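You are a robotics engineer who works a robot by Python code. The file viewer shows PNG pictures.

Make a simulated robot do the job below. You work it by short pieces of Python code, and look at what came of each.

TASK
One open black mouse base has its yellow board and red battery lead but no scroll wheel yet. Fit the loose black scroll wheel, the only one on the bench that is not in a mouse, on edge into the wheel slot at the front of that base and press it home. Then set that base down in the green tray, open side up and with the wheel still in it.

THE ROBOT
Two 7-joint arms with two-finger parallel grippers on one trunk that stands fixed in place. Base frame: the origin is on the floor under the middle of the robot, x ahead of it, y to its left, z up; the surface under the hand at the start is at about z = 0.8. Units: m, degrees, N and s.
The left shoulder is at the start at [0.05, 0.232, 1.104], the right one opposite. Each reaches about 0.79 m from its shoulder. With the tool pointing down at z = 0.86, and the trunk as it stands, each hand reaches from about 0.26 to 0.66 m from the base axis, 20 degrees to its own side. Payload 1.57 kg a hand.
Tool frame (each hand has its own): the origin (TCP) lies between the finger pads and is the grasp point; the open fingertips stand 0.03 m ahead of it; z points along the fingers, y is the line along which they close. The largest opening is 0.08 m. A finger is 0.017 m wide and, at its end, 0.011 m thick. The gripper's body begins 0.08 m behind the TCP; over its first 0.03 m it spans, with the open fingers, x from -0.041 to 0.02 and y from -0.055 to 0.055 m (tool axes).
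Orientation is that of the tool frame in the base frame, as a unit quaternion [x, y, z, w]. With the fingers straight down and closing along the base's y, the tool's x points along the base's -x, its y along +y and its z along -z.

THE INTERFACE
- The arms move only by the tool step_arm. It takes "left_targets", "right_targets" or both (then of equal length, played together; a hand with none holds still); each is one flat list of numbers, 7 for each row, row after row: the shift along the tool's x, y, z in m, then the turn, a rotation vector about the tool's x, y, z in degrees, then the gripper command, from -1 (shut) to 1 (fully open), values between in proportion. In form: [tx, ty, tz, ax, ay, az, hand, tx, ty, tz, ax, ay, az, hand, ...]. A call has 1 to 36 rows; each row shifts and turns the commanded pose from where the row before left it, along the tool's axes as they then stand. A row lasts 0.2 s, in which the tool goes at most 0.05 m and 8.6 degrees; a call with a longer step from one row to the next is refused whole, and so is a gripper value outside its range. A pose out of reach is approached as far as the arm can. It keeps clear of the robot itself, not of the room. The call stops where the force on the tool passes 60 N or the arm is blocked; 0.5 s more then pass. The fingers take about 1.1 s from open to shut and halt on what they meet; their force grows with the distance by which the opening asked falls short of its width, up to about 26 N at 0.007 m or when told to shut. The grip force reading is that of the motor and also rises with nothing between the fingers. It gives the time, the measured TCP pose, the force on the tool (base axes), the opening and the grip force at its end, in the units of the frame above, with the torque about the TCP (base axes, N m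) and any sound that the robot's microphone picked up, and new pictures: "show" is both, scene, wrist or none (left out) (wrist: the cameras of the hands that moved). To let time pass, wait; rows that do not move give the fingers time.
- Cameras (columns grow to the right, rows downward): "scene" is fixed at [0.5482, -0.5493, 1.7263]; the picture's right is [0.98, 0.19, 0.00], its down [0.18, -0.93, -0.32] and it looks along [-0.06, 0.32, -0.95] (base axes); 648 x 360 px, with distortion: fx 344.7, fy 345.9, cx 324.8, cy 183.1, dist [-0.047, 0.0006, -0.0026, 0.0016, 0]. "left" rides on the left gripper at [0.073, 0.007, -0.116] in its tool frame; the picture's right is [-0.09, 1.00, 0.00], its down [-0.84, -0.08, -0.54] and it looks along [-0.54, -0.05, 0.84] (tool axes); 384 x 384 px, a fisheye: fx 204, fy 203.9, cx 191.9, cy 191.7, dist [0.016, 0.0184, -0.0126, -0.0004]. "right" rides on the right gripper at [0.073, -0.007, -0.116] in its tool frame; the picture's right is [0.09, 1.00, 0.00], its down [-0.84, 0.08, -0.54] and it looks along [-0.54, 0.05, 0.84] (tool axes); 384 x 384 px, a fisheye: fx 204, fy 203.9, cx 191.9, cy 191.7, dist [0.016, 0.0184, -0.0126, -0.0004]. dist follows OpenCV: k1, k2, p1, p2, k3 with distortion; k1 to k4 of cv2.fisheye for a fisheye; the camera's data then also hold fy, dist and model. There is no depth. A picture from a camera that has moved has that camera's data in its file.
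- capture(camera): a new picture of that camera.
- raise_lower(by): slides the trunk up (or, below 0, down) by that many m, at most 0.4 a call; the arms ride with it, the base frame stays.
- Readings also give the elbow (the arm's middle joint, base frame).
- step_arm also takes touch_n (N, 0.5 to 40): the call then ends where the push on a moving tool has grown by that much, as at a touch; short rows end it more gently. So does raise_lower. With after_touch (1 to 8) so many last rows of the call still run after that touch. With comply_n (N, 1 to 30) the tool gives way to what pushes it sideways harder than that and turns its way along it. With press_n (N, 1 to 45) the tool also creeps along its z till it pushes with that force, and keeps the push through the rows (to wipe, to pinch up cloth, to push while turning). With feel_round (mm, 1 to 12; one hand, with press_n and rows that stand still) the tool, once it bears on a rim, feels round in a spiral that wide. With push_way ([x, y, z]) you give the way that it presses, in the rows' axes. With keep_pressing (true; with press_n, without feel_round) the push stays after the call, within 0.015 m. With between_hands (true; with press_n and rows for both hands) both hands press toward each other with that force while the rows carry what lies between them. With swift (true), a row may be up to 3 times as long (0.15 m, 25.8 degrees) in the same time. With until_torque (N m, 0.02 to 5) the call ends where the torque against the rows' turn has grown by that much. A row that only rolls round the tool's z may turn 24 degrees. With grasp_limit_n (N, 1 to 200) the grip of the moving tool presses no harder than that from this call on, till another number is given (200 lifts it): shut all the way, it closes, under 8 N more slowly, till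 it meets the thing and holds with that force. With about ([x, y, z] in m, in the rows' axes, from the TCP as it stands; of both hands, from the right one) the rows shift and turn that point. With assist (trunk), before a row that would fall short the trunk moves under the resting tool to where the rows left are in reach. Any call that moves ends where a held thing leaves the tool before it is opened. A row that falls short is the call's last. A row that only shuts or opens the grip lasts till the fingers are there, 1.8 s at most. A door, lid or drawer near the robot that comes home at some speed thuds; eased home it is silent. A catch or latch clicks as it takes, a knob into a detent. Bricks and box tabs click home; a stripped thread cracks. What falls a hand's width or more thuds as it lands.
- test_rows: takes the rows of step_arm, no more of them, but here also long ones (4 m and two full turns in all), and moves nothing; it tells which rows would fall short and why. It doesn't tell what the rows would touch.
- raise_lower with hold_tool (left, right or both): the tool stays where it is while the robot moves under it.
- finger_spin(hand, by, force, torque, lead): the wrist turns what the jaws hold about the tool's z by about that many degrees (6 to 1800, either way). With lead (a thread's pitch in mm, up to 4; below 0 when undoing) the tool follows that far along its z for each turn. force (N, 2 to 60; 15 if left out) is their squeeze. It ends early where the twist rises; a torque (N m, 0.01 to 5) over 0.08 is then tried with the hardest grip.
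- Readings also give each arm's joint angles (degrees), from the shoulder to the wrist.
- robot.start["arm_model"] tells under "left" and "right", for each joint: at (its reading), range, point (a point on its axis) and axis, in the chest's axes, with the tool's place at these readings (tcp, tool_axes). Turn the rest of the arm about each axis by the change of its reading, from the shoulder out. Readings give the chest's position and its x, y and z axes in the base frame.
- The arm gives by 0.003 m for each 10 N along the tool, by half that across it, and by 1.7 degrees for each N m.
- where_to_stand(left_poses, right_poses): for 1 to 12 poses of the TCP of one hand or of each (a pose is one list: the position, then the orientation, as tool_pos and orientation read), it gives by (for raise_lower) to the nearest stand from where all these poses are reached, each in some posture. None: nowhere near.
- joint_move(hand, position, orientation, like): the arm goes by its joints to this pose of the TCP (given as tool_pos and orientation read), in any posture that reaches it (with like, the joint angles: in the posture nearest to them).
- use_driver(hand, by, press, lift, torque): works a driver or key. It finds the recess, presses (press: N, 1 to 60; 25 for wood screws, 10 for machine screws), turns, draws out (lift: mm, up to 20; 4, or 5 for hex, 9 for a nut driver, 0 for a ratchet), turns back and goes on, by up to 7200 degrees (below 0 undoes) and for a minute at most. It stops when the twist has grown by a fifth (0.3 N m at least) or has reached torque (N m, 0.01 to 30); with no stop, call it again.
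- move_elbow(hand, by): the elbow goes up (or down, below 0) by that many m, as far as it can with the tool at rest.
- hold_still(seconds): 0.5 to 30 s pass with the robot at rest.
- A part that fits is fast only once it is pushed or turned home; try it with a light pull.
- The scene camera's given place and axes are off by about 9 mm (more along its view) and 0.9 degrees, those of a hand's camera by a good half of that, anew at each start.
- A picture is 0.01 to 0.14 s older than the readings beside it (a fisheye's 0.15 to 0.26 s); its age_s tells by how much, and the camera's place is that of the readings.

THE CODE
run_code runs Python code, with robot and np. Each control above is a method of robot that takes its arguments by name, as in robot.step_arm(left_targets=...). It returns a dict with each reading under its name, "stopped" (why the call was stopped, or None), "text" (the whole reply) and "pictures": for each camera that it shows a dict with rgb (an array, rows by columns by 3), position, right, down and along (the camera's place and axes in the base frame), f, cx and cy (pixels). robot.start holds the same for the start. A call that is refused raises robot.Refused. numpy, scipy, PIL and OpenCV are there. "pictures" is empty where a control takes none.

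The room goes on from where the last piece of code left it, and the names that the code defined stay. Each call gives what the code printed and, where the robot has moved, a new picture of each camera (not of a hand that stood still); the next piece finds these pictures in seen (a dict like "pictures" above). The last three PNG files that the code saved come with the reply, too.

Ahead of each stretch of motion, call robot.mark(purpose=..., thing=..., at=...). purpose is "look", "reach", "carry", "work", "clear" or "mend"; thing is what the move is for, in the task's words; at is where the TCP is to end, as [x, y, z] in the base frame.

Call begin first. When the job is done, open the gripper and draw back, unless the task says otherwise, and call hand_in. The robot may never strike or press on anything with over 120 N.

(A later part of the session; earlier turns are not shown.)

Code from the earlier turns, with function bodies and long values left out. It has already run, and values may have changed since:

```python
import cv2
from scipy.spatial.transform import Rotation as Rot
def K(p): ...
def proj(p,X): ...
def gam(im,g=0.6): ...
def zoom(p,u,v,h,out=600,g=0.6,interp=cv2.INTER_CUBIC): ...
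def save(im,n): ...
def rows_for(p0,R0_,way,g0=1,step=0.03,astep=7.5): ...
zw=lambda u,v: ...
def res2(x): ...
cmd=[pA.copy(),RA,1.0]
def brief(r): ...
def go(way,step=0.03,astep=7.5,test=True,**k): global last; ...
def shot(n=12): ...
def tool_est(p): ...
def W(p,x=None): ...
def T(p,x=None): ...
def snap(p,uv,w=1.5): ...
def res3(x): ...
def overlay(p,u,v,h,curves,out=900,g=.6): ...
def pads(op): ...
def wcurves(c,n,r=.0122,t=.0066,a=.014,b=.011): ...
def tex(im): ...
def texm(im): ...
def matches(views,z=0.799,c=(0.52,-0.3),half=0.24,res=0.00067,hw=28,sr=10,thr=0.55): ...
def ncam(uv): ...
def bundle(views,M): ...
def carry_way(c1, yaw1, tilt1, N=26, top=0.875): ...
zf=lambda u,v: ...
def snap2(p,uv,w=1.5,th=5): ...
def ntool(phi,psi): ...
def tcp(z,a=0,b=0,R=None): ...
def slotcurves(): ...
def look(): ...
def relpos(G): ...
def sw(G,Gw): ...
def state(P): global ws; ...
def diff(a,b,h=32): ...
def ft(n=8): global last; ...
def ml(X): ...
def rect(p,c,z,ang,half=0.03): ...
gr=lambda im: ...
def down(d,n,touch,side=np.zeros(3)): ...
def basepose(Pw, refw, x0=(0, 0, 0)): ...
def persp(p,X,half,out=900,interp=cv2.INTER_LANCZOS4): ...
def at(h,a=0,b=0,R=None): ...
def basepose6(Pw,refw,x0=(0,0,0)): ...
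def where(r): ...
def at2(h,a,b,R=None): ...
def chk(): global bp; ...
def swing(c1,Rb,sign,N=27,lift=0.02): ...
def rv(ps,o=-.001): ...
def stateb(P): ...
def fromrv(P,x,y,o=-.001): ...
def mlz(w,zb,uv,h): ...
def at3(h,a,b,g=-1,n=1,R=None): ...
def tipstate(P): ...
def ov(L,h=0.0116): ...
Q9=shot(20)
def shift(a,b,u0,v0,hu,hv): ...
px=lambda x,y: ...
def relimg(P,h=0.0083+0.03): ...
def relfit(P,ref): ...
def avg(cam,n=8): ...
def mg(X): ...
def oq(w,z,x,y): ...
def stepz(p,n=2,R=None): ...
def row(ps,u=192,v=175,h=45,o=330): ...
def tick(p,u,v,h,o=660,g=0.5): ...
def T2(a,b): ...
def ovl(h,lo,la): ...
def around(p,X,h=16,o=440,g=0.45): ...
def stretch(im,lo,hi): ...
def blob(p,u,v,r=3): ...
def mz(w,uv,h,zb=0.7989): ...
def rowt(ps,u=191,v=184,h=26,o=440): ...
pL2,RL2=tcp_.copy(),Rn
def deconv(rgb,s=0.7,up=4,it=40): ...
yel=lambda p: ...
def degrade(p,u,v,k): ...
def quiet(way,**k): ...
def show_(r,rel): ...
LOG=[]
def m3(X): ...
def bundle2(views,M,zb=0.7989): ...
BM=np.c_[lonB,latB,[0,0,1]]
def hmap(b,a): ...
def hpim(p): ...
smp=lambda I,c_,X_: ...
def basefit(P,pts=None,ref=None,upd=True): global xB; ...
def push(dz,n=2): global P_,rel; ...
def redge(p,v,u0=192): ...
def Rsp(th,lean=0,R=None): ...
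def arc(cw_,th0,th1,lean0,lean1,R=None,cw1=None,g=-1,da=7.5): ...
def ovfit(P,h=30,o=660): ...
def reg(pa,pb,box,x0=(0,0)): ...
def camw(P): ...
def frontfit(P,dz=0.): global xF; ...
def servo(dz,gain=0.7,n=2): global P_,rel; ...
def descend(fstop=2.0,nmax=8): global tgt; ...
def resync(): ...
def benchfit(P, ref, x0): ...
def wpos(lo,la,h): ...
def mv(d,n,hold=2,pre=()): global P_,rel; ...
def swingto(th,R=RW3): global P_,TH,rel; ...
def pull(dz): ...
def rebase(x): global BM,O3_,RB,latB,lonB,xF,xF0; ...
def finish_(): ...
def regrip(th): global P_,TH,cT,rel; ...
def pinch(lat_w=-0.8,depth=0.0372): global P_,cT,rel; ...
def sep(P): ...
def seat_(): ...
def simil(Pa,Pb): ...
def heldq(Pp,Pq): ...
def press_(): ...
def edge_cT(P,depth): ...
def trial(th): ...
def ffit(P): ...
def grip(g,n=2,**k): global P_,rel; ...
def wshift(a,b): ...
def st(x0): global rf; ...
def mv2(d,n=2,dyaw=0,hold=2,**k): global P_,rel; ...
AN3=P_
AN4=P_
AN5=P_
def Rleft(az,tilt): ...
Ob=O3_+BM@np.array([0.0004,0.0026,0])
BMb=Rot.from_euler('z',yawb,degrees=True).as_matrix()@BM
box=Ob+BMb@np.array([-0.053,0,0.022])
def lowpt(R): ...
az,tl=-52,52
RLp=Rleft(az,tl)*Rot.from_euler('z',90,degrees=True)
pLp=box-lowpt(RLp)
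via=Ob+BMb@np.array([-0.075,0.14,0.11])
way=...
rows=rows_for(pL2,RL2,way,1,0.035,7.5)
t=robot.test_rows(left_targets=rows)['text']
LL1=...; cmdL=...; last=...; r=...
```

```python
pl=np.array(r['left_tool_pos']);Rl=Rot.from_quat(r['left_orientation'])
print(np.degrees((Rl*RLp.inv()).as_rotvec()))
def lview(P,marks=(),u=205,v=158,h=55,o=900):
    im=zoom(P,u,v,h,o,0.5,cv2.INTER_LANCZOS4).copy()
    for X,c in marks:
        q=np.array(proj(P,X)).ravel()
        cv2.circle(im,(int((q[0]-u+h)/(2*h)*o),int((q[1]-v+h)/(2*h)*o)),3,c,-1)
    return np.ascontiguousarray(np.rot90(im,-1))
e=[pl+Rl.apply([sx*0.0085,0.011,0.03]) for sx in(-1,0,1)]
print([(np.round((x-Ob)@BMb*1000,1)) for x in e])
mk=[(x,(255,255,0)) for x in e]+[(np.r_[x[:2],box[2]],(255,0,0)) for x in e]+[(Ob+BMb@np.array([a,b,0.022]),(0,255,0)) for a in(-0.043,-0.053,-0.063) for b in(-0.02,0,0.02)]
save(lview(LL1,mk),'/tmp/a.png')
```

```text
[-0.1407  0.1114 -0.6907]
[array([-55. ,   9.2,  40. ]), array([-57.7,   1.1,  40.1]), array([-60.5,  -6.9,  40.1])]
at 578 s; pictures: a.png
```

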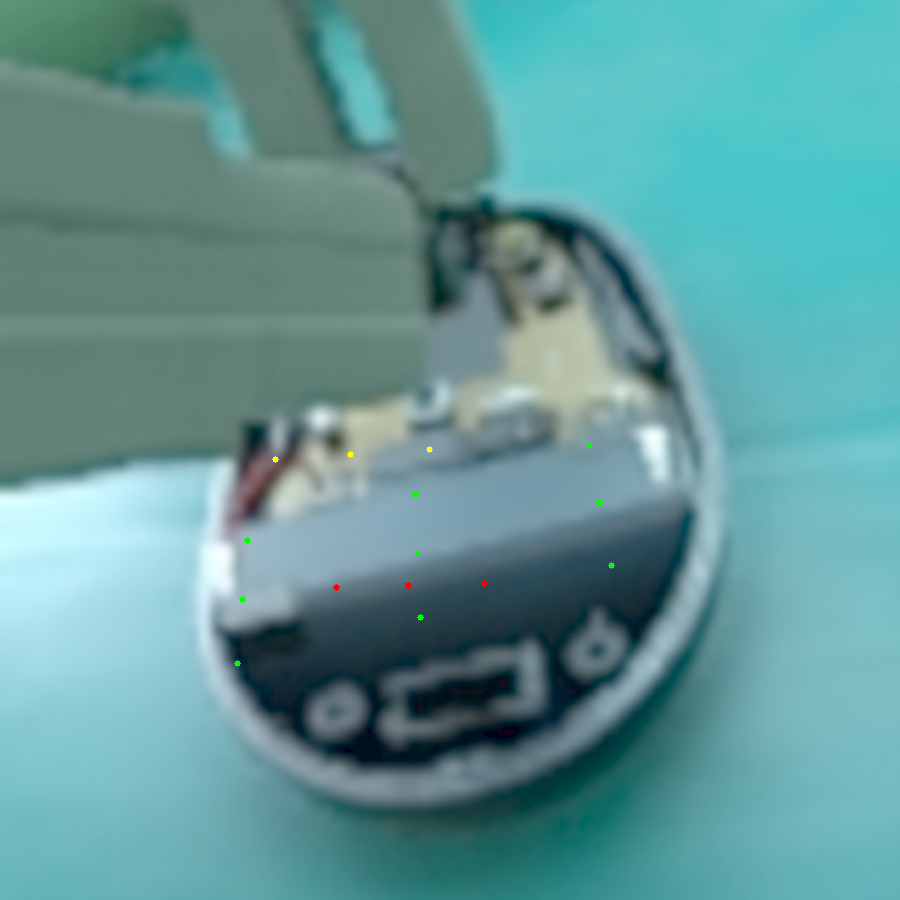

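```python
def goL(way,step=0.03,astep=7.5,**k):
    global last
    rows=rows_for(cmdL[0],cmdL[1],way,cmdL[2],step,astep)
    r=robot.step_arm(left_targets=rows,**k);last=r
    cmdL[:]=[np.array(way[-1][0],float),way[-1][1],way[-1][2]]
    print(r['clock'],'L',r['left_tool_pos'],'cmd',np.round(cmdL[0],4),'Fb',np.round(np.array(r.get('left_mean force',r['left_contact_force']))@BMb,1),'open',r['left_opening'],r.get('heard'),r['stopped'])
    return r
robot.mark(purpose='work',thing='mouse base',at=[float(x) for x in pLp])
p0=cmdL[0].copy();pt=p0+BMb@np.array([0.002,-0.001,-0.013])
r=goL([(pt,RLp,-1,3),(pt+[0,0,-0.014],RLp,-1,7)],touch_n=3)
pl=np.array(r['left_tool_pos']);Rl=Rot.from_quat(r['left_orientation'])
print(np.round((pl+Rl.apply([0,0.011,0.03])-Ob)@BMb*1000,1))
LL2=avg('left',10);P_=shot(8);AO1=P_
print(relfit2(P_,Q9,[-1.3,-.5,-.5,9.8]))
save(lview(LL2,u=190),'/tmp/a.png')
```

```text
580.1 L [0.4327, -0.2487, 0.8441] cmd [ 0.4366 -0.2545  0.839 ] Fb [0.2 0.5 1.2] open 0.0001 None stopped in row 10 (left hand): the force on the tool changed by as much as was asked; the commanded pose now lies on the row's line, as far along as the tool got
[-57.5   1.4  18.1]
cam-derived d_cmd [ 2.2244 -1.266  -1.6692] [ 0.44  0.36 -0.36]
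[-1.2425 -0.4619 -0.3856  9.4316]
at 580 s; pictures: scene, left, a.png
```

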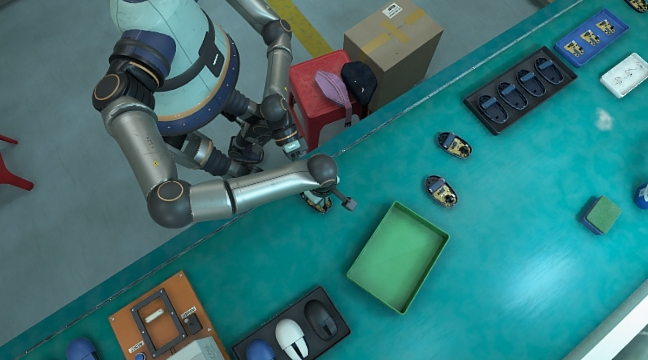

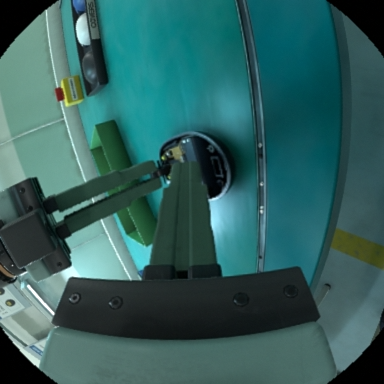

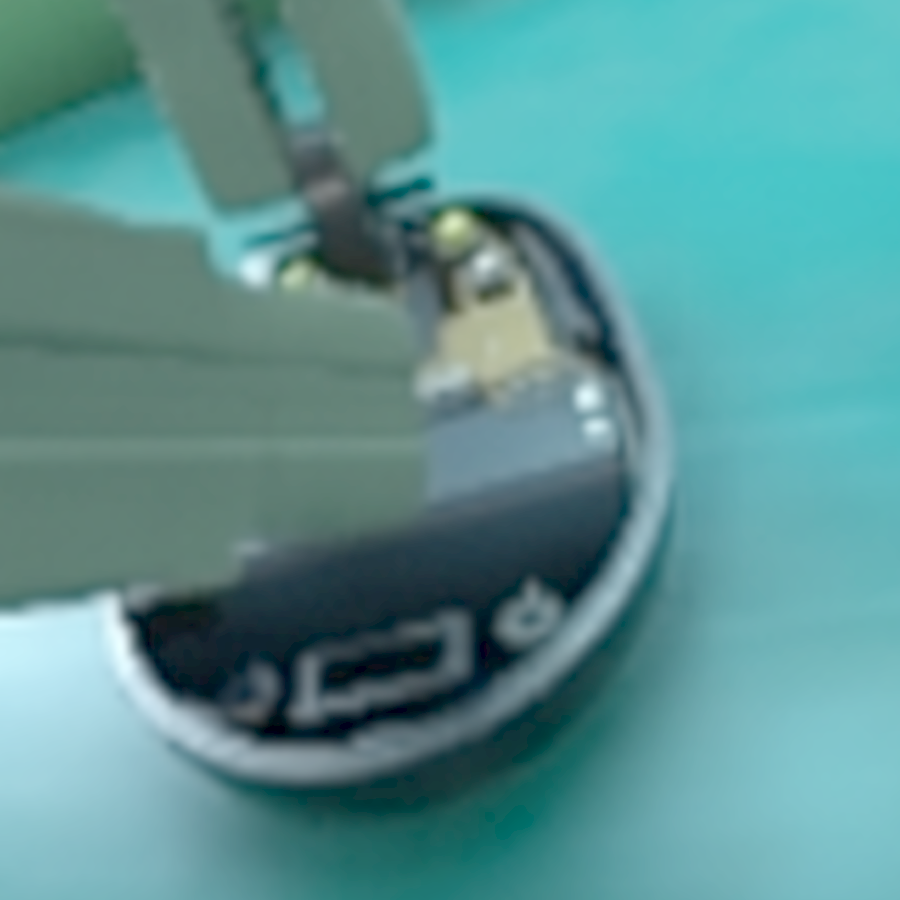

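```python
cmdL[0][2]=0.8441
pt=cmdL[0]+[0,0,-0.006]
r=goL([(pt,RLp,-1,3),(pt,RLp,-1,2)])
LL3=avg('left',10);P_=shot(8);AO2=P_
print(relfit2(P_,Q9,[-1.3,-.5,-.5,9.8]))
save(lview(LL3,u=172,v=166,h=28),'/tmp/a.png')
```

```text
581.2 L [0.4316, -0.2497, 0.8427] cmd [ 0.4366 -0.2545  0.8381] Fb [-1.1  1.9  9.1] open 0.0001 None None
cam-derived d_cmd [ 2.0122 -1.0215 -1.336 ] [ 0.41  0.32 -0.36]
[-1.5815 -0.3627 -0.5111 10.3002]
at 581 s; pictures: scene, a.png
```

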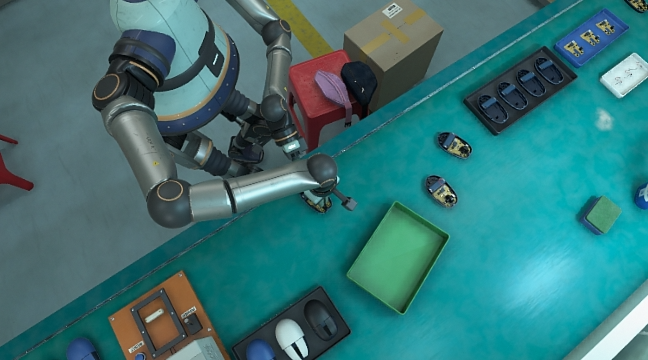

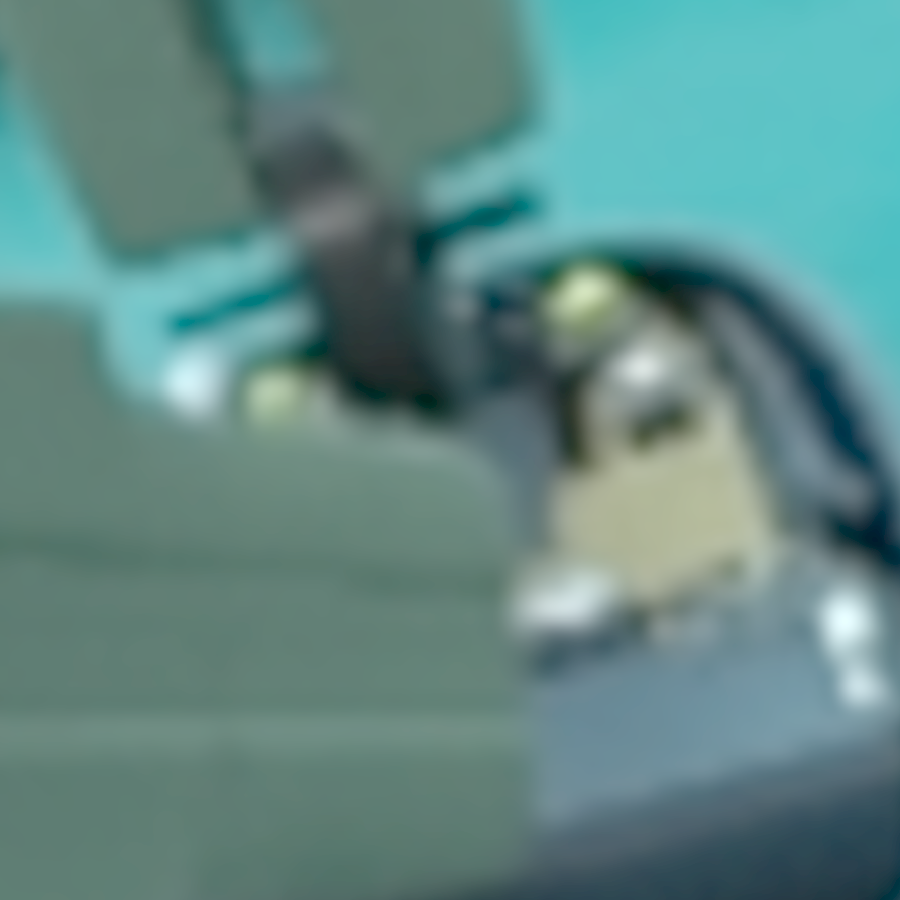

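```python
pt=cmdL[0]+[0,0,-0.004]
r=goL([(pt,RLp,-1,2),(pt,RLp,-1,2)])
robot.mark(purpose='mend',thing='scroll wheel',at=[float(x) for x in cmd[0]+BM@np.array([0,-0.003,-0.006])])
r=mv([0.2,-2.9,-5.5],2,pre=[([0.2,-2.9,-1.5],2)])
st([-1.4,-3,-.5,4.3]);AO3=P_;LL4=avg('left',10)
def both(P,L): return np.hstack([zoom(P,192,168,32,600,0.5,cv2.INTER_LANCZOS4),lview(L,u=170,v=166,h=22,o=600)])
save(both(AO3,LL4),'/tmp/a.png')
```

```text
582.1 L [0.4324, -0.2501, 0.8418] cmd [ 0.4366 -0.2545  0.8341] Fb [-2.5  3.7 13.9] open 0.0001 None None
584.0 F [0.12, 0.02, -0.25] T [0.02, 0.03, -0.03] open 0.0057 heard None None rel [ 0.19 -3.51 -0.1  20.42  2.31  2.67  1.12]
  rf [-1.68 -3.16 -0.5   5.58] Fb [ 0.09  0.08 -0.25] Tb [-0.001  0.036 -0.03 ] cmd [ 0.7  0.4 55.7] tcp [ 1.1 -0.3 55.8]
at 584 s; pictures: scene, right, a.png
```

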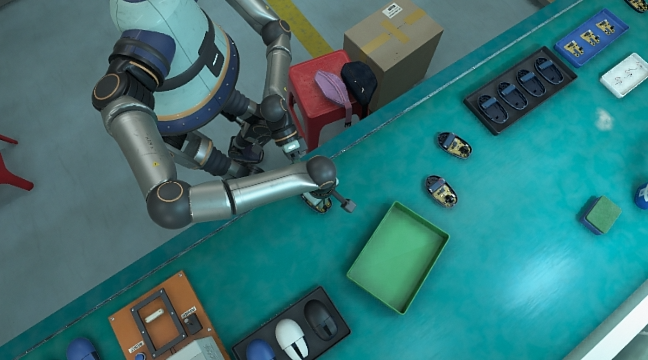

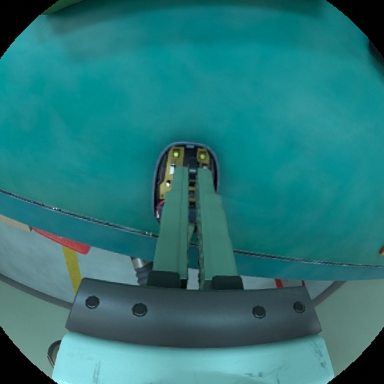

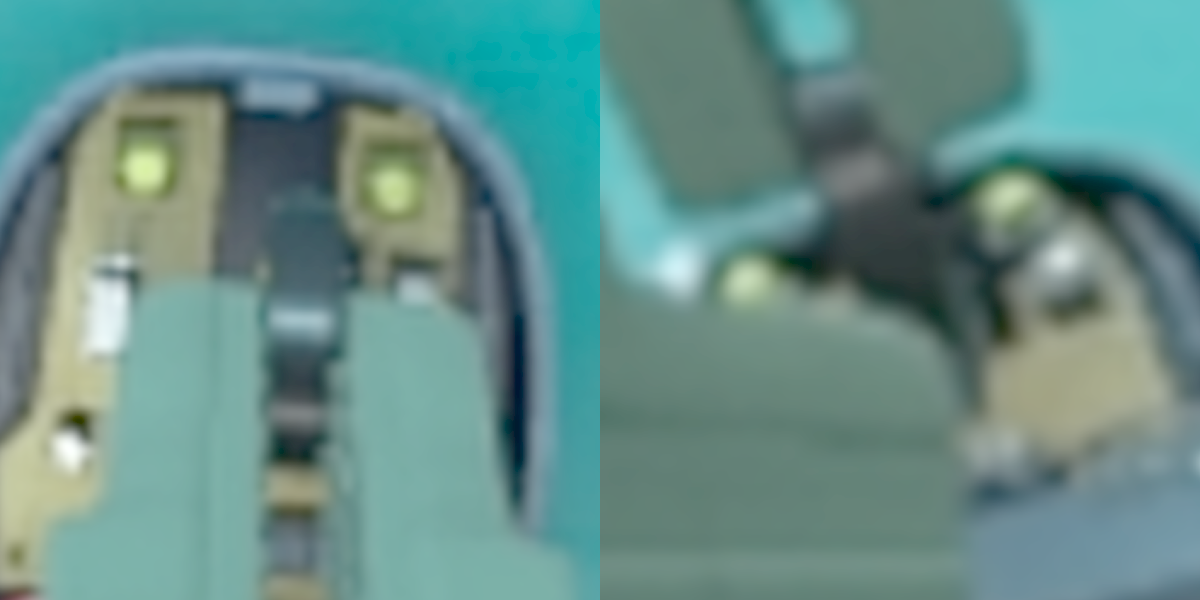

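```python
robot.mark(purpose='work',thing='scroll wheel',at=[float(x) for x in cmd[0]+BM@np.array([0,0.003,-0.004])])
r=mv2([0.4,1.6,-1.8],3,dyaw=0.3);st([-1.4,-2.6,-.3,4])
for i in range(4):
    if rf[1]>-1.6 or rf[3]<1.7 or r['right_mean force'][2]>4: break
    r=mv2([0,0.3,-0.8],3);st(rf)
AO4=P_;LL5=avg('left',10);save(both(AO4,LL5),'/tmp/a.png')
```

```text
585.1 F [-1.61, -1.55, 3.27] T [-0.1, 0.06, -0.02] open 0.0057 heard None None rel [ 0.7  -3.03  0.04 18.88]
  rf [-0.83 -2.69 -0.61  5.17] Fb [-0.44 -2.19  3.27] Tb [-0.116 -0.008 -0.02 ] cmd [ 1.1  2.  53.9] tcp [ 3.1 -0.7 54.9]
586.2 F [0.2, 0.23, 0.04] T [0.01, 0.0, -0.05] open 0.0057 heard None None rel [ 0.8  -1.56 -0.15 17.05]
  rf [-1.19 -1.23 -0.65  2.14] Fb [0.03 0.3  0.04] Tb [ 0.008  0.006 -0.05 ] cmd [ 1.1  2.3 53.1] tcp [ 2.4  1.3 53.5]
at 586 s; pictures: scene, right, a.png
```

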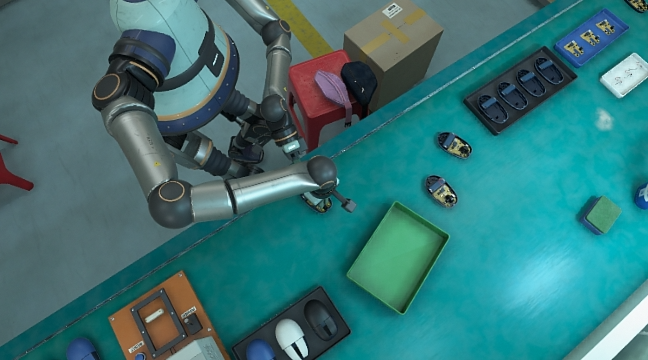

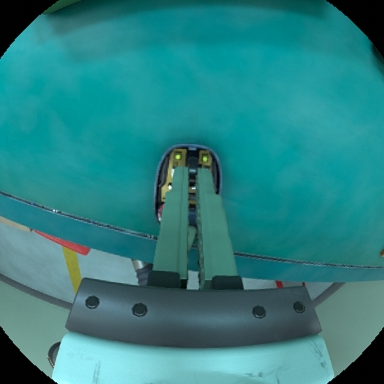

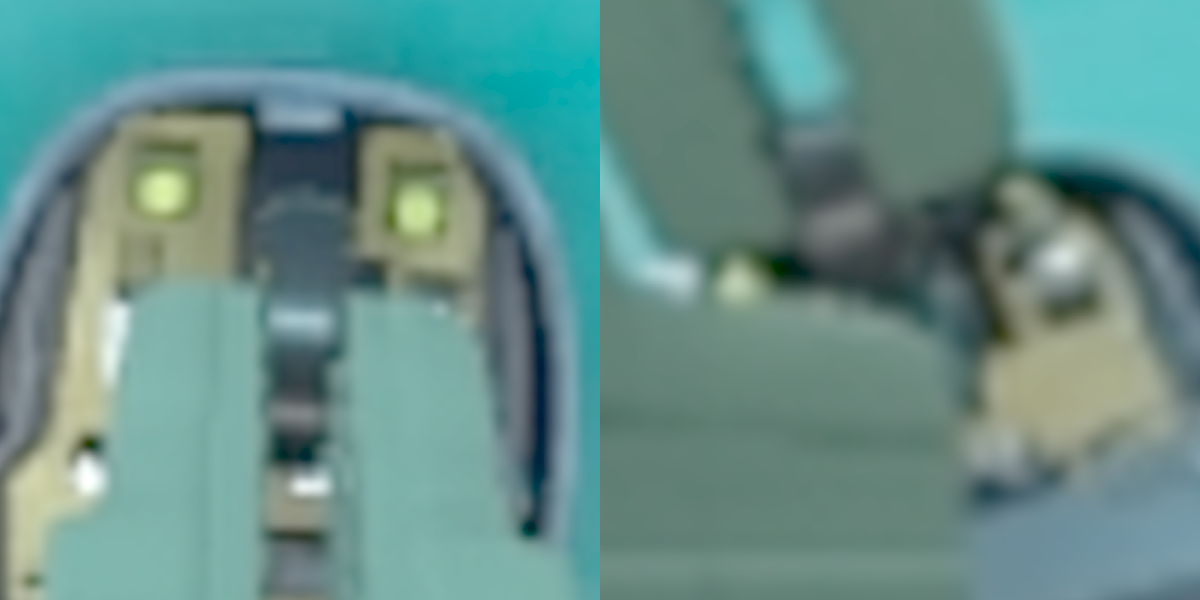

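```python
r=mv2([0,2.2,0],3);st([-1.2,0,-.6,2.1])
AO5=P_;LL6=avg('left',10);save(both(AO5,LL6),'/tmp/a.png');print(np.array(r['left_mean force'])@BMb)
```

```text
587.3 F [-0.33, 0.14, 0.2] T [-0.02, 0.01, 0.01] open 0.0057 heard None None rel [ 0.74 -0.35 -0.17 16.82]
  rf [-1.18 -0.01 -0.64  2.08] Fb [-0.35 -0.07  0.2 ] Tb [-0.022 -0.003  0.01 ] cmd [ 1.1  4.5 53.1] tcp [ 1.1  2.9 53. ]
[-1.0543  2.1937 14.08  ]
at 587 s; pictures: scene, a.png
```

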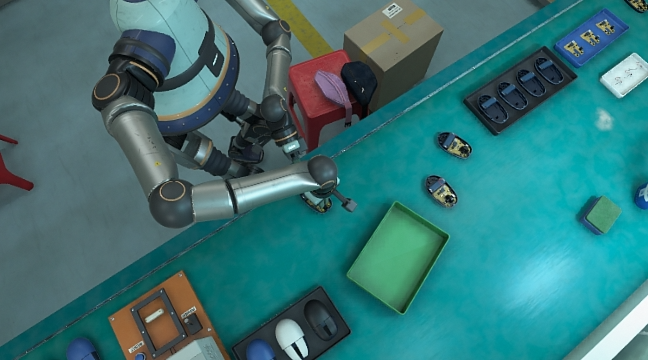

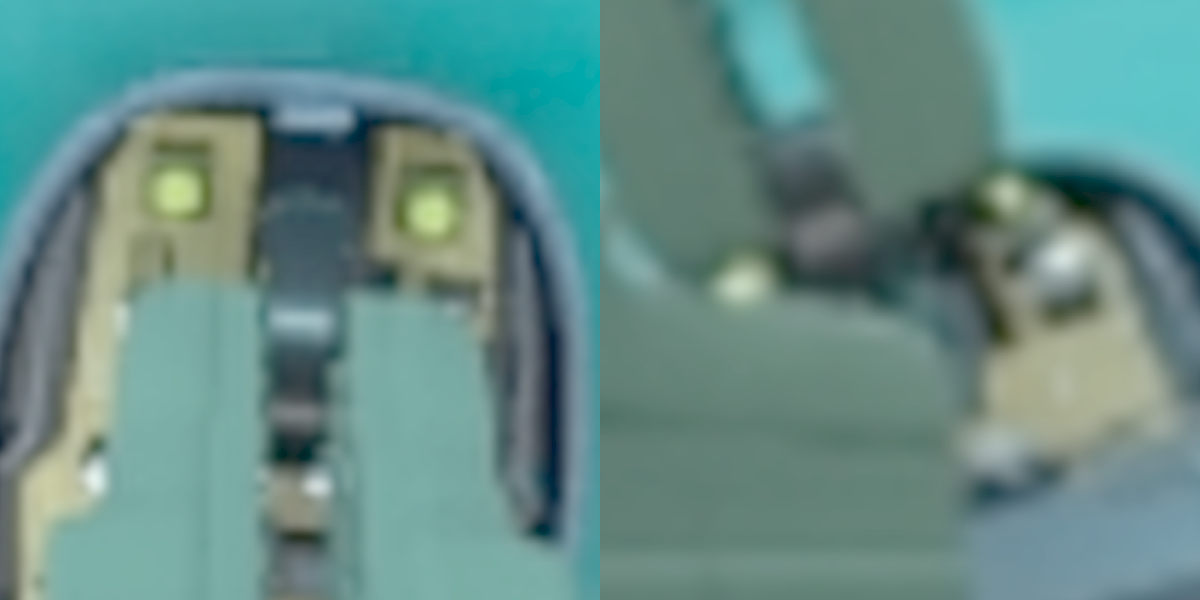

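```python
r=mv2([0,0.3,-4.5],4,hold=3);st([-1.2,0,-.6,1.8])
AO6=P_;LL7=avg('left',10);save(both(AO6,LL7),'/tmp/a.png');print(np.array(r['left_mean force'])@BMb)
```

```text
588.8 F [-2.71, -1.98, 8.34] T [-0.03, 0.02, 0.04] open 0.0057 heard pop None rel [ 0.44  0.18 -0.31 16.54]
  rf [-1.29  0.84 -1.36  1.59] Fb [-1.1  -3.17  8.34] Tb [-0.036 -0.001  0.04 ] cmd [ 1.1  4.8 48.6] tcp [ 1.4  1.9 52.7]
[-0.2305  1.9497 13.49  ]
at 589 s; pictures: scene, a.png
```

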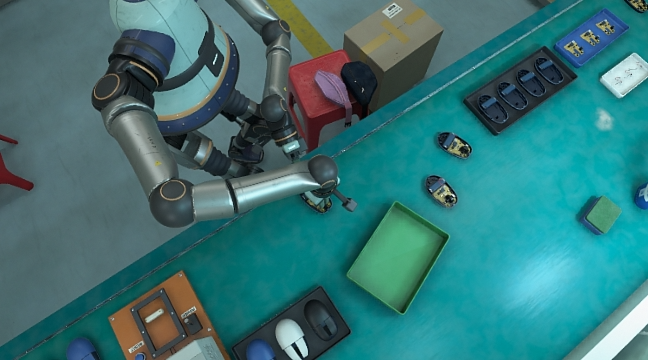

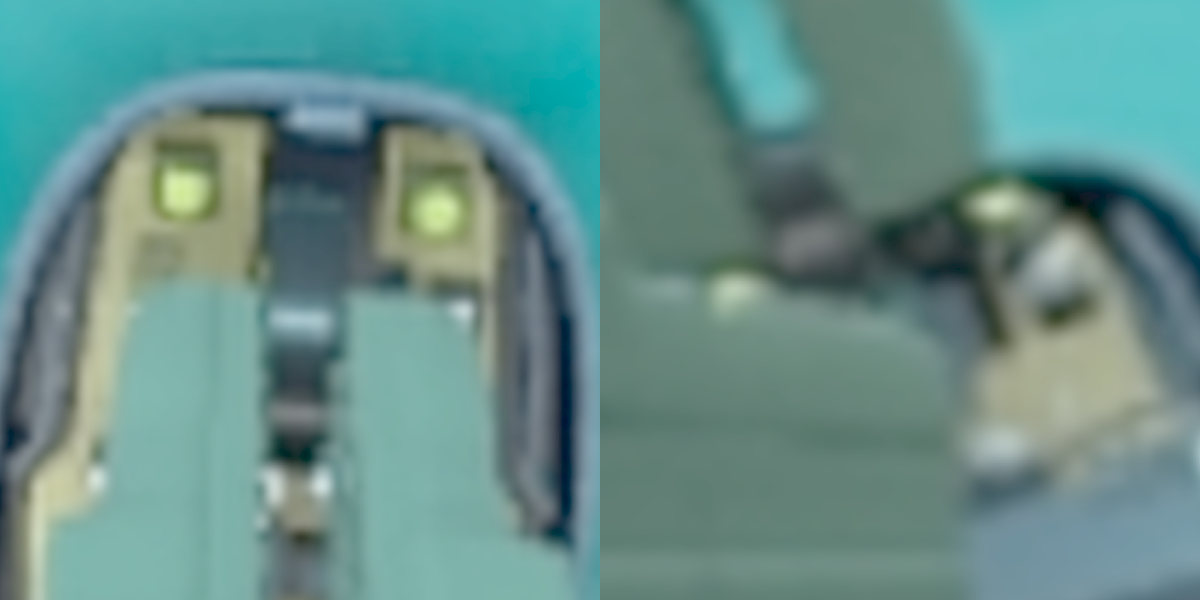

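```python
print(r['text'][-300:])
r=mv2([0,-0.5,4.2],4,hold=3);st([-1.2,0,-.6,1.8])
AO7=P_;LL8=avg('left',10);save(both(AO7,LL8),'/tmp/a.png');print(np.array(r['left_mean force'])@BMb)
```

```text
0, -78.7, 71.8, 68.4]
right_elbow: [0.2613, -0.4347, 1.1457]
right joints allow a turn about the tool's z of: [110.0, -240.0]
trunk travel left (down, up): [-0.276, 0.167]
chest position: [-0.0018, 0.0009, 1.1073]
chest axes: [[1.0, 0.0, 0.0018], [0.0, 1.0, -0.001], [-0.0018, 0.001, 1.0]]
heard: pop
590.3 F [0.11, 0.71, 0.69] T [0.03, -0.03, 0.0] open 0.0057 heard None None rel [ 0.61  0.22 -0.39 16.83]
  rf [-1.3   0.62 -1.17  1.8 ] Fb [-0.31  0.65  0.69] Tb [ 0.042 -0.008  0.   ] cmd [ 1.1  4.3 52.8] tcp [ 1.5  1.5 53. ]
[-0.5023  1.8887 13.63  ]
at 590 s; pictures: scene, a.png
```

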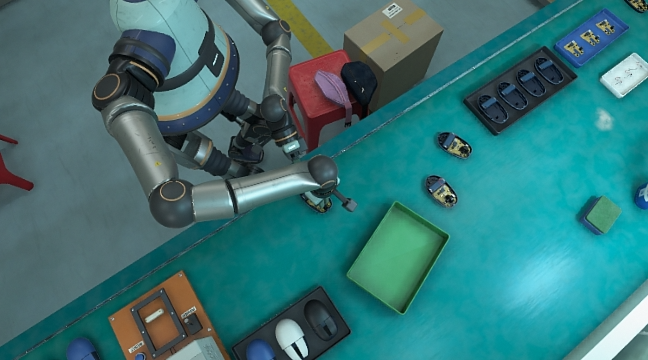

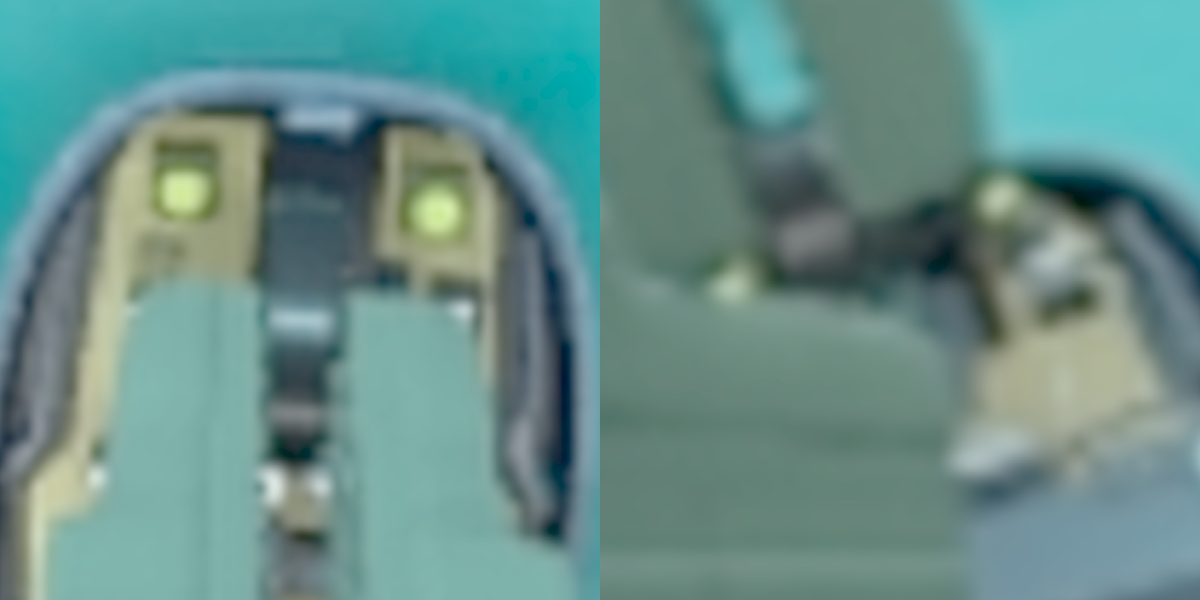

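```python
from scipy.optimize import least_squares
from scipy.ndimage import map_coordinates, gaussian_filter
def shiftfit(Pa,Pb,mask,x0=(0,0),scale=1.0):
    vv,uu=np.nonzero(mask)
    A_=gaussian_filter(Pa['rgb'].astype(float),(0.7,0.7,0));B_=gaussian_filter(Pb['rgb'].astype(float),(0.7,0.7,0))
    a=A_[vv,uu]
    def res(x):
        b=np.stack([map_coordinates(B_[...,c],[vv+x[1],uu+x[0]],order=3) for c in range(3)],1)
        g_=(a*b).sum()/(b*b).sum();return (b*g_-a).ravel()
    s=least_squares(res,np.array(x0,float)+0.01,diff_step=None,x_scale=1);return s.x
def rect(u0,u1,v0,v1):
    m=np.zeros((384,384),bool);m[v0:v1+1,u0:u1+1]=True;return m
save(np.hstack([tick(AO5,192,165,32,660),tick(AO7,192,165,32,660)]),'/tmp/a.png')
regs={'rimL':rect(157,166,150,180),'rimR':rect(218,228,150,180),'rimF':rect(178,208,140,146),'swL':rect(174,188,151,162),'swR':rect(198,211,153,164)}
for nm,(a,b) in {'AO5>6':(AO5,AO6),'AO5>7':(AO5,AO7),'AN3>4':(AN3,AN4),'AN4>5':(AN4,AN5),'AO4>5':(AO4,AO5),'120>121':(LOG[120][1],LOG[121][1]),'126>127':(LOG[126][1],LOG[127][1])}.items():
    print(nm,{k:np.round(shiftfit(a,b,m),2).tolist() for k,m in regs.items()})
save(np.hstack([tick(LL6,195,165,45,660),tick(LL8,195,165,45,660)]),'/tmp/b.png')
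```

```text
AO5>6 {'rimL': [1.21, 0.46], 'rimR': [1.28, 0.12], 'rimF': [1.41, 0.36], 'swL': [0.65, -0.12], 'swR': [0.56, -0.15]}
AO5>7 {'rimL': [0.82, 0.34], 'rimR': [0.92, 0.23], 'rimF': [1.15, 0.11], 'swL': [0.63, -0.05], 'swR': [0.56, -0.13]}
AN3>4 {'rimL': [0.15, -0.11], 'rimR': [0.65, -0.07], 'rimF': [0.16, -0.4], 'swL': [0.85, -0.15], 'swR': [1.07, 0.04]}
AN4>5 {'rimL': [-0.22, 0.02], 'rimR': [-0.15, 0.51], 'rimF': [-0.2, 0.16], 'swL': [-0.28, 0.13], 'swR': [-0.21, 0.05]}
AO4>5 {'rimL': [1.34, 0.48], 'rimR': [1.44, 0.36], 'rimF': [1.0, 0.16], 'swL': [1.48, 0.16], 'swR': [1.52, 0.32]}
120>121 {'rimL': [0.83, 0.23], 'rimR': [-0.15, 0.22], 'rimF': [0.29, -0.01], 'swL': [0.41, -0.1], 'swR': [0.32, -0.07]}
126>127 {'rimL': [-0.21, 0.02], 'rimR': [-0.0, -0.07], 'rimF': [-0.33, -0.08], 'swL': [-0.07, 0.03], 'swR': [-0.1, 0.13]}
at 590 s; pictures: a.png, b.png
```

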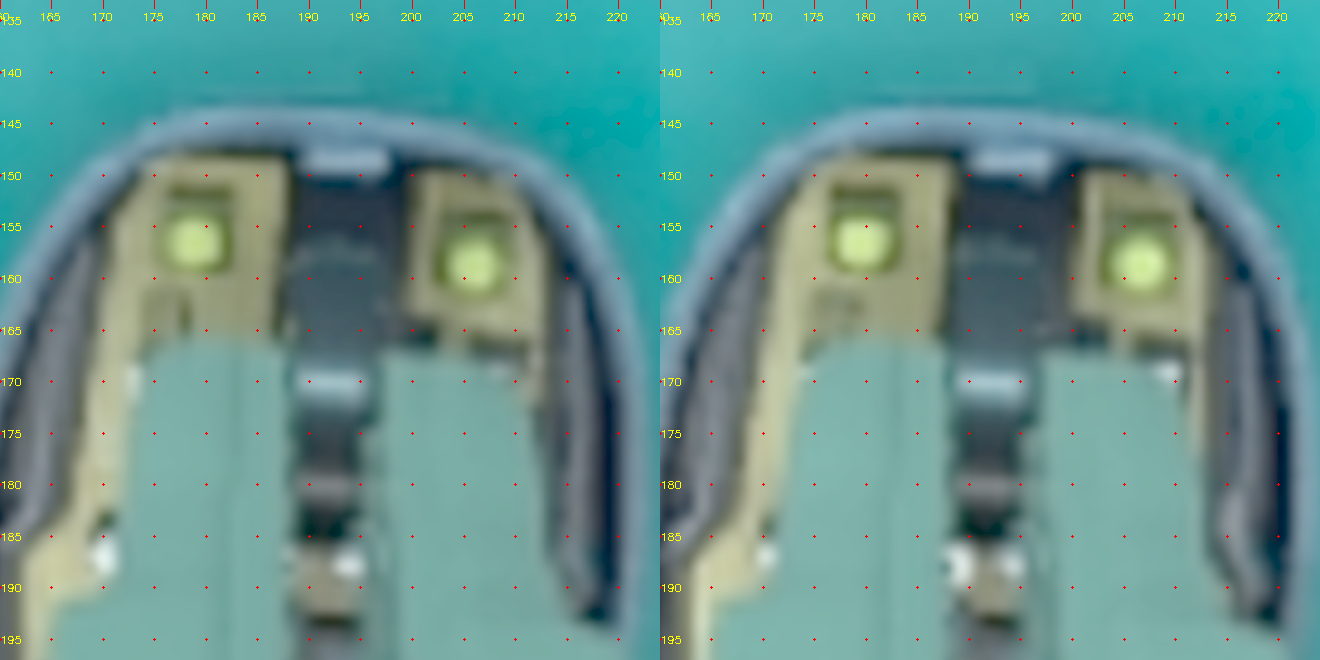

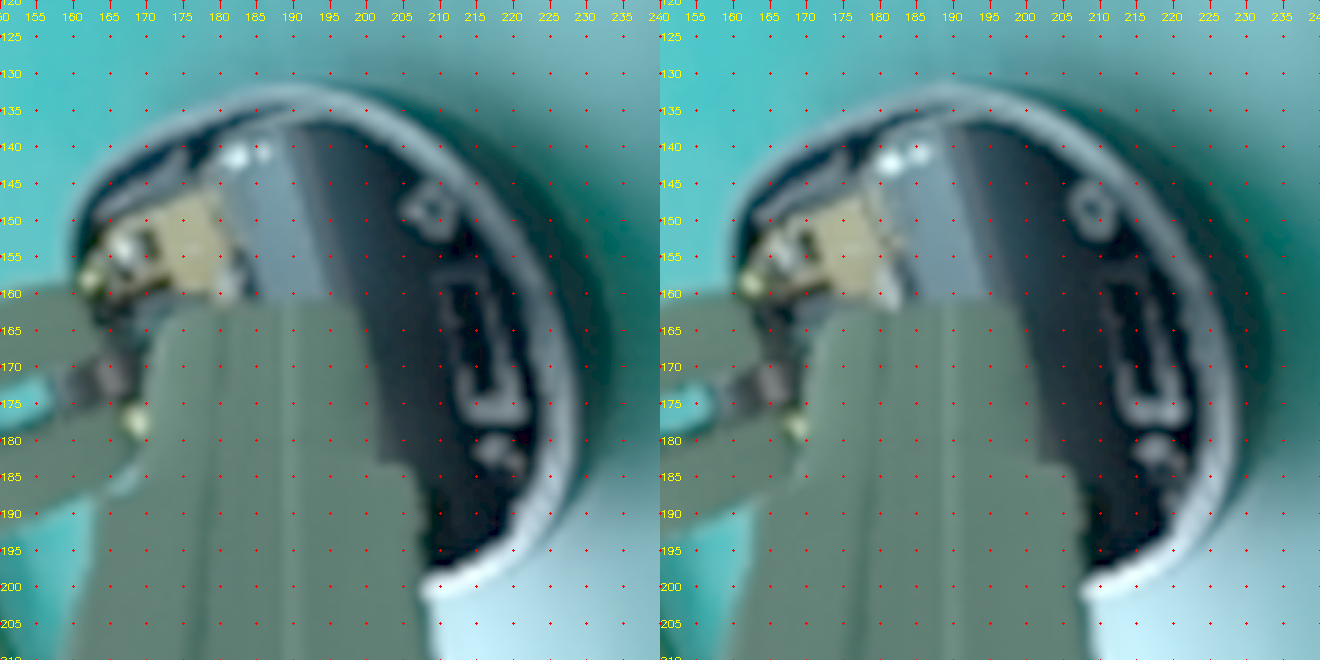

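```python
def rb(a,b):
    d={k:shiftfit(a,b,m) for k,m in regs.items()}
    rim=np.mean([d['rimL'][0],d['rimR'][0],d['rimF'][0]]);bd=np.mean([d['swL'][0],d['swR'][0]])
    print('  rim u %.2f v %.2f board u %.2f v %.2f  board-rim %.2f'%(rim,d['rimF'][1],bd,np.mean([d['swL'][1],d['swR'][1]]),bd-rim))
r=mv2([0,-1.5,0.3],3,hold=3);st([-1.2,0,-.6,1.8])
AO8=P_;rb(AO5,AO8);LL9=avg('left',10);save(both(AO8,LL9),'/tmp/a.png');print(np.array(r['left_mean force'])@BMb)
```

```text
591.6 F [0.62, 1.09, 1.92] T [0.06, -0.09, 0.0] open 0.0057 heard None None rel [ 0.68  0.21 -0.42 16.93]
  rf [-1.14  0.37 -0.87  2.16] Fb [-0.11  1.25  1.92] Tb [ 0.101 -0.04   0.   ] cmd [ 1.1  2.8 53.1] tcp [ 2.3  2.2 52.8]
  rim u 0.46 v 0.12 board u 0.59 v -0.08  board-rim 0.14
[-0.4773  1.3284 14.01  ]
at 592 s; pictures: scene, a.png
```

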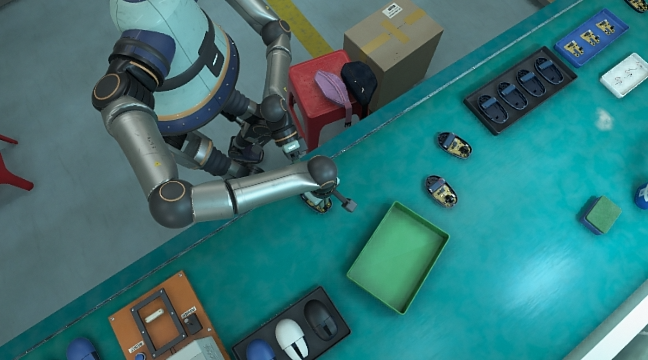

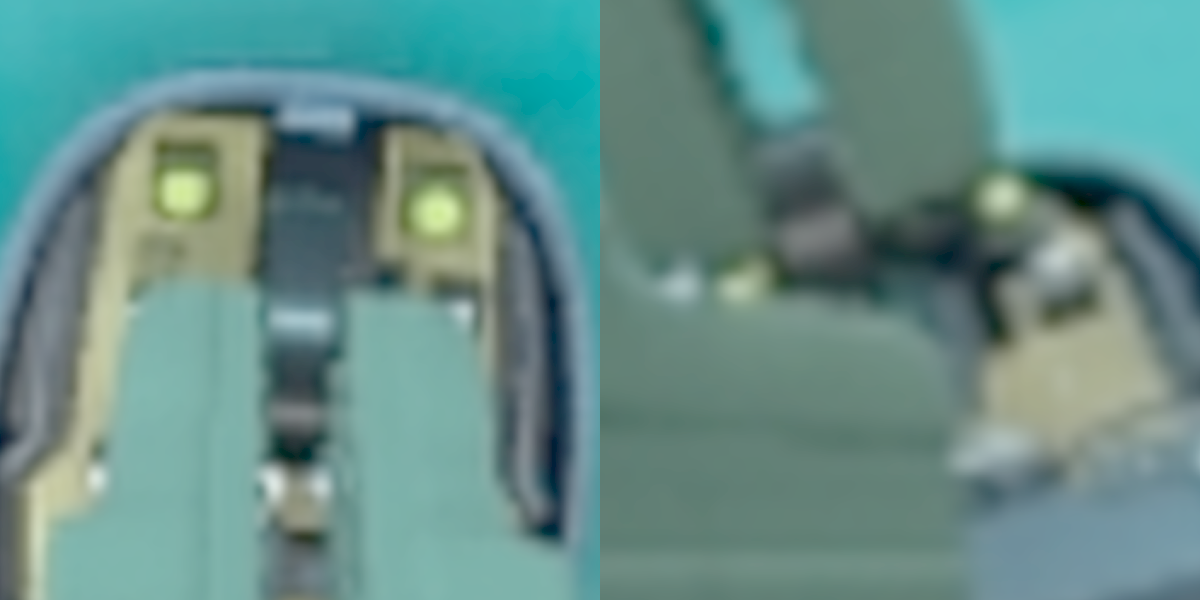

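```python
for i in range(2):
    r=mv2([0,-0.1,-1.5],2,hold=3);st([-1.2,0,-.6,1.8]);rb(AO5,P_)
    if r.get('heard'): break
AO9=P_;LL10=avg('left',10);save(both(AO9,LL10),'/tmp/a.png');print(np.array(r['left_mean force'])@BMb)
```

```text
592.7 F [0.4, 1.01, 2.77] T [0.1, -0.02, 0.0] open 0.0057 heard None None rel [ 0.69  0.19 -0.44 16.95]
  rf [-1.09  0.32 -0.86  2.21] Fb [-0.25  1.06  2.77] Tb [0.094 0.04  0.   ] cmd [ 1.1  2.7 51.6] tcp [ 2.4  2.  52.8]
  rim u 0.30 v 0.21 board u 0.58 v -0.08  board-rim 0.28
593.8 F [0.1, 0.57, 4.47] T [0.12, -0.06, -0.05] open 0.0057 heard None None rel [ 0.65  0.18 -0.42 16.86]
  rf [-1.05  0.32 -0.87  2.19] Fb [-0.24  0.53  4.47] Tb [ 0.133  0.019 -0.05 ] cmd [ 1.1  2.6 50.1] tcp [ 2.5  1.9 52.7]
  rim u 0.23 v 0.29 board u 0.58 v -0.08  board-rim 0.34
[-0.0474  1.2065 13.35  ]
at 594 s; pictures: scene, a.png
```

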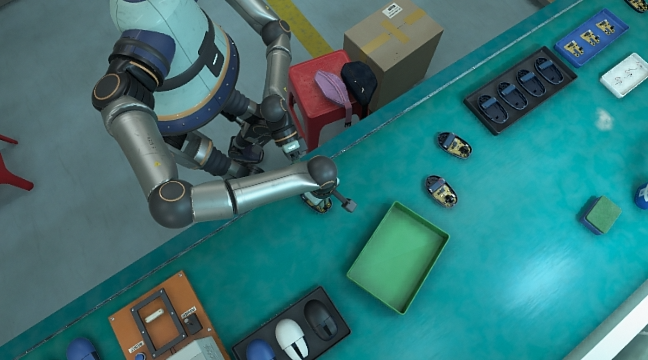

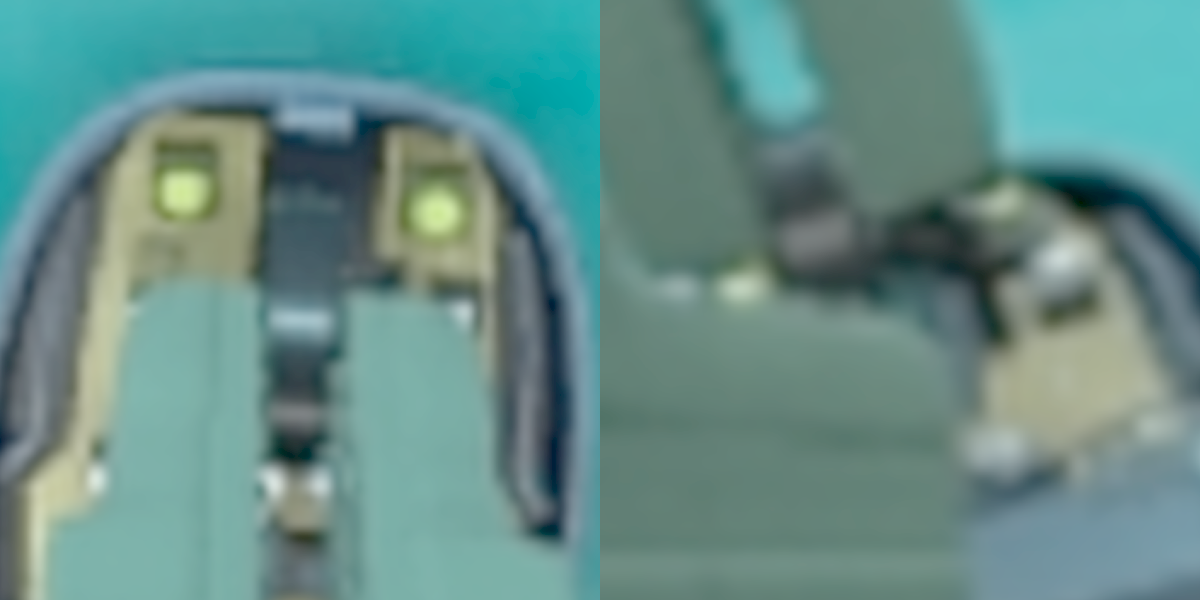

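```python
for i in range(2):
    r=mv2([0,0.0,-1.6],2,hold=3);st([-1.2,0,-.6,1.8]);rb(AO5,P_)
    if r.get('heard'): break
AP1=P_;LL11=avg('left',10);save(both(AP1,LL11),'/tmp/a.png');print(np.array(r['left_mean force'])@BMb)
```

```text
594.9 F [-0.54, 1.88, 8.12] T [0.1, 0.03, -0.03] open 0.0057 heard None None rel [ 0.69  0.16 -0.39 16.91]
  rf [-1.02  0.33 -0.85  2.18] Fb [-1.51  1.24  8.12] Tb [ 0.065  0.082 -0.03 ] cmd [ 1.1  2.6 48.5] tcp [ 2.6  1.8 52.6]
  rim u 0.28 v 0.38 board u 0.57 v -0.06  board-rim 0.29
596.0 F [-1.28, -0.06, 10.0] T [0.04, 0.04, -0.03] open 0.0057 heard None None rel [ 0.53  0.15 -0.48 16.54]
  rf [-1.01  0.32 -0.95  2.18] Fb [-1.02 -0.78 10.  ] Tb [ 0.01   0.056 -0.03 ] cmd [ 1.1  2.6 46.9] tcp [ 2.5  1.8 52.5]
  rim u 0.34 v 0.42 board u 0.55 v -0.08  board-rim 0.21
[ 1.015   0.3885 12.75  ]
at 596 s; pictures: scene, a.png
```

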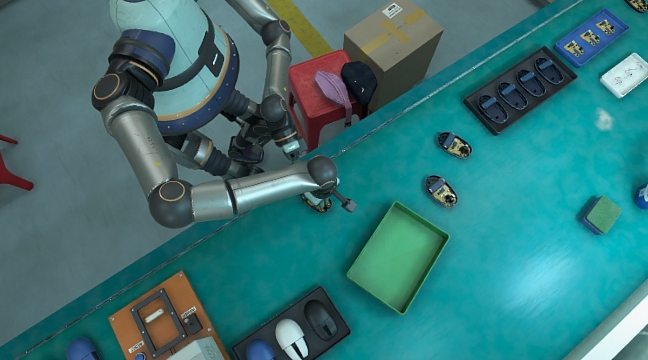

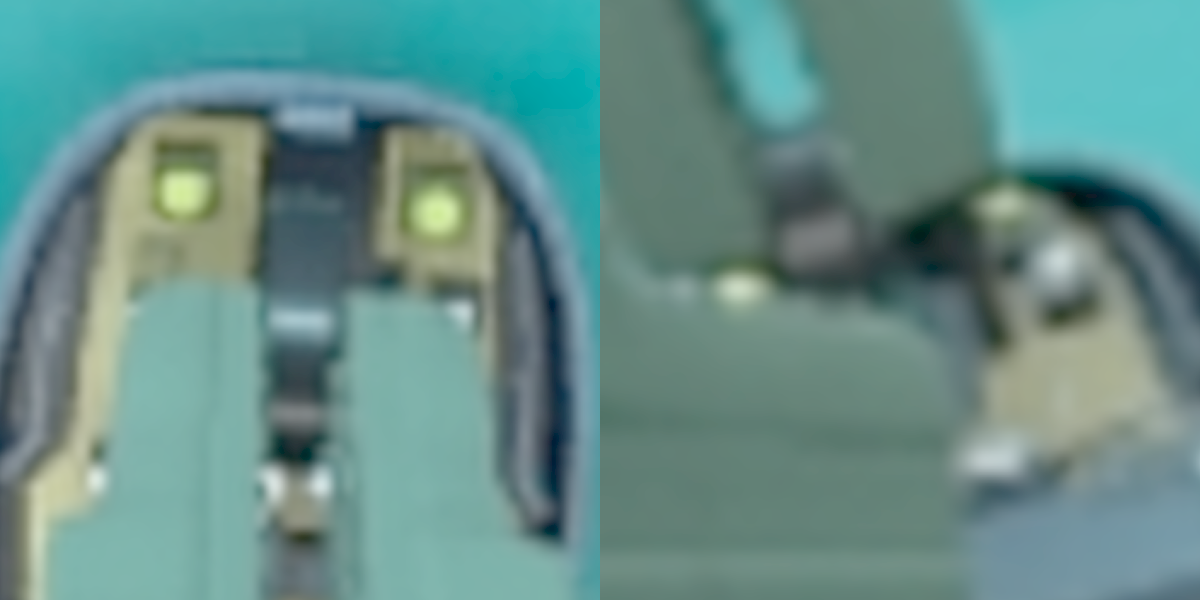

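```python
pLend=np.array([0.42,0.0,0.98]);RLend=Rleft(-30,45)*Rot.from_euler('z',90,degrees=True)
way=[(cmdL[0]+[-0.003,0.003,0.022],RLp,-1,2),(cmdL[0]+[-0.015,0.05,0.065],RLp,-0.4,2),(pLend,RLend,1)]
rows=rows_for(cmdL[0],cmdL[1],way,-1,0.04,7.5)
t=robot.test_rows(left_targets=rows)['text'];print(t)
if 'would fall short' not in t:
    robot.mark(purpose='clear',thing='mouse base',at=[float(x) for x in pLend])
    r=goL(way,step=0.04);P_=shot(8);AP2=P_;rb(AO5,P_);print(r['right_contact_force'],r['right_wrist_torque'])
```

```text
every row is in reach
599.1 L [0.4209, 0.0079, 0.977] cmd [0.42 0.   0.98] Fb [0.1 0.6 0.4] open 0.08 None None
cam-derived d_cmd [ 2.3436 -1.5979  4.8454] [ 0.5  -0.01 -0.6 ]
  rim u 0.31 v 0.51 board u 0.48 v -0.08  board-rim 0.17
[-1.1, 0.1, 10.7] [0.04, 0.03, 0.01]
at 599 s; pictures: scene, left
```

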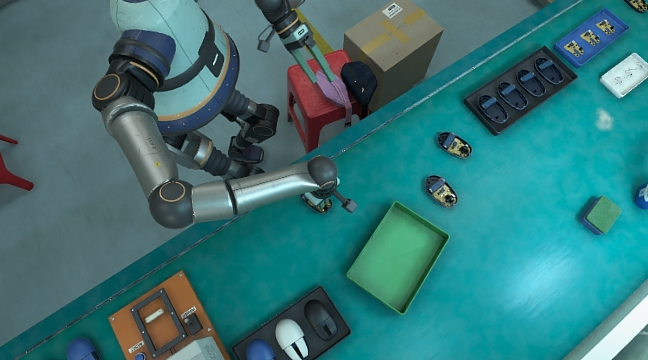

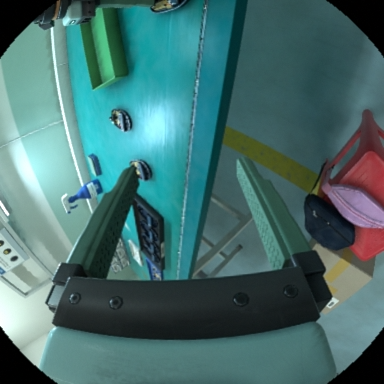

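```python
robot.mark(purpose='work',thing='scroll wheel',at=[float(x) for x in cmd[0]+np.array([0,0,0.0095])])
r=mv2([0.9,0.6,9.5],5,hold=3);st([-1.2,0,-.6,1.8]);rb(AO5,P_)
AP3=P_;save(np.hstack([zoom(P,192,178,50,640,0.5,cv2.INTER_LANCZOS4) for P in (AP2,AP3)]),'/tmp/a.png')
```

```text
601.2 F [0.0, -0.24, -0.01] T [-0.03, 0.03, -0.02] open 0.0057 heard None None rel [ 1.87  0.39 -0.68 20.06]
  rf [-1.72  0.6  -1.6   4.35] Fb [ 0.14 -0.2  -0.01] Tb [-0.042  0.008 -0.02 ] cmd [ 2.   3.2 56.4] tcp [ 2.2  2.5 57. ]
  rim u 1.19 v -1.79 board u 0.61 v 0.01  board-rim -0.58
at 601 s; pictures: scene, right, a.png
```

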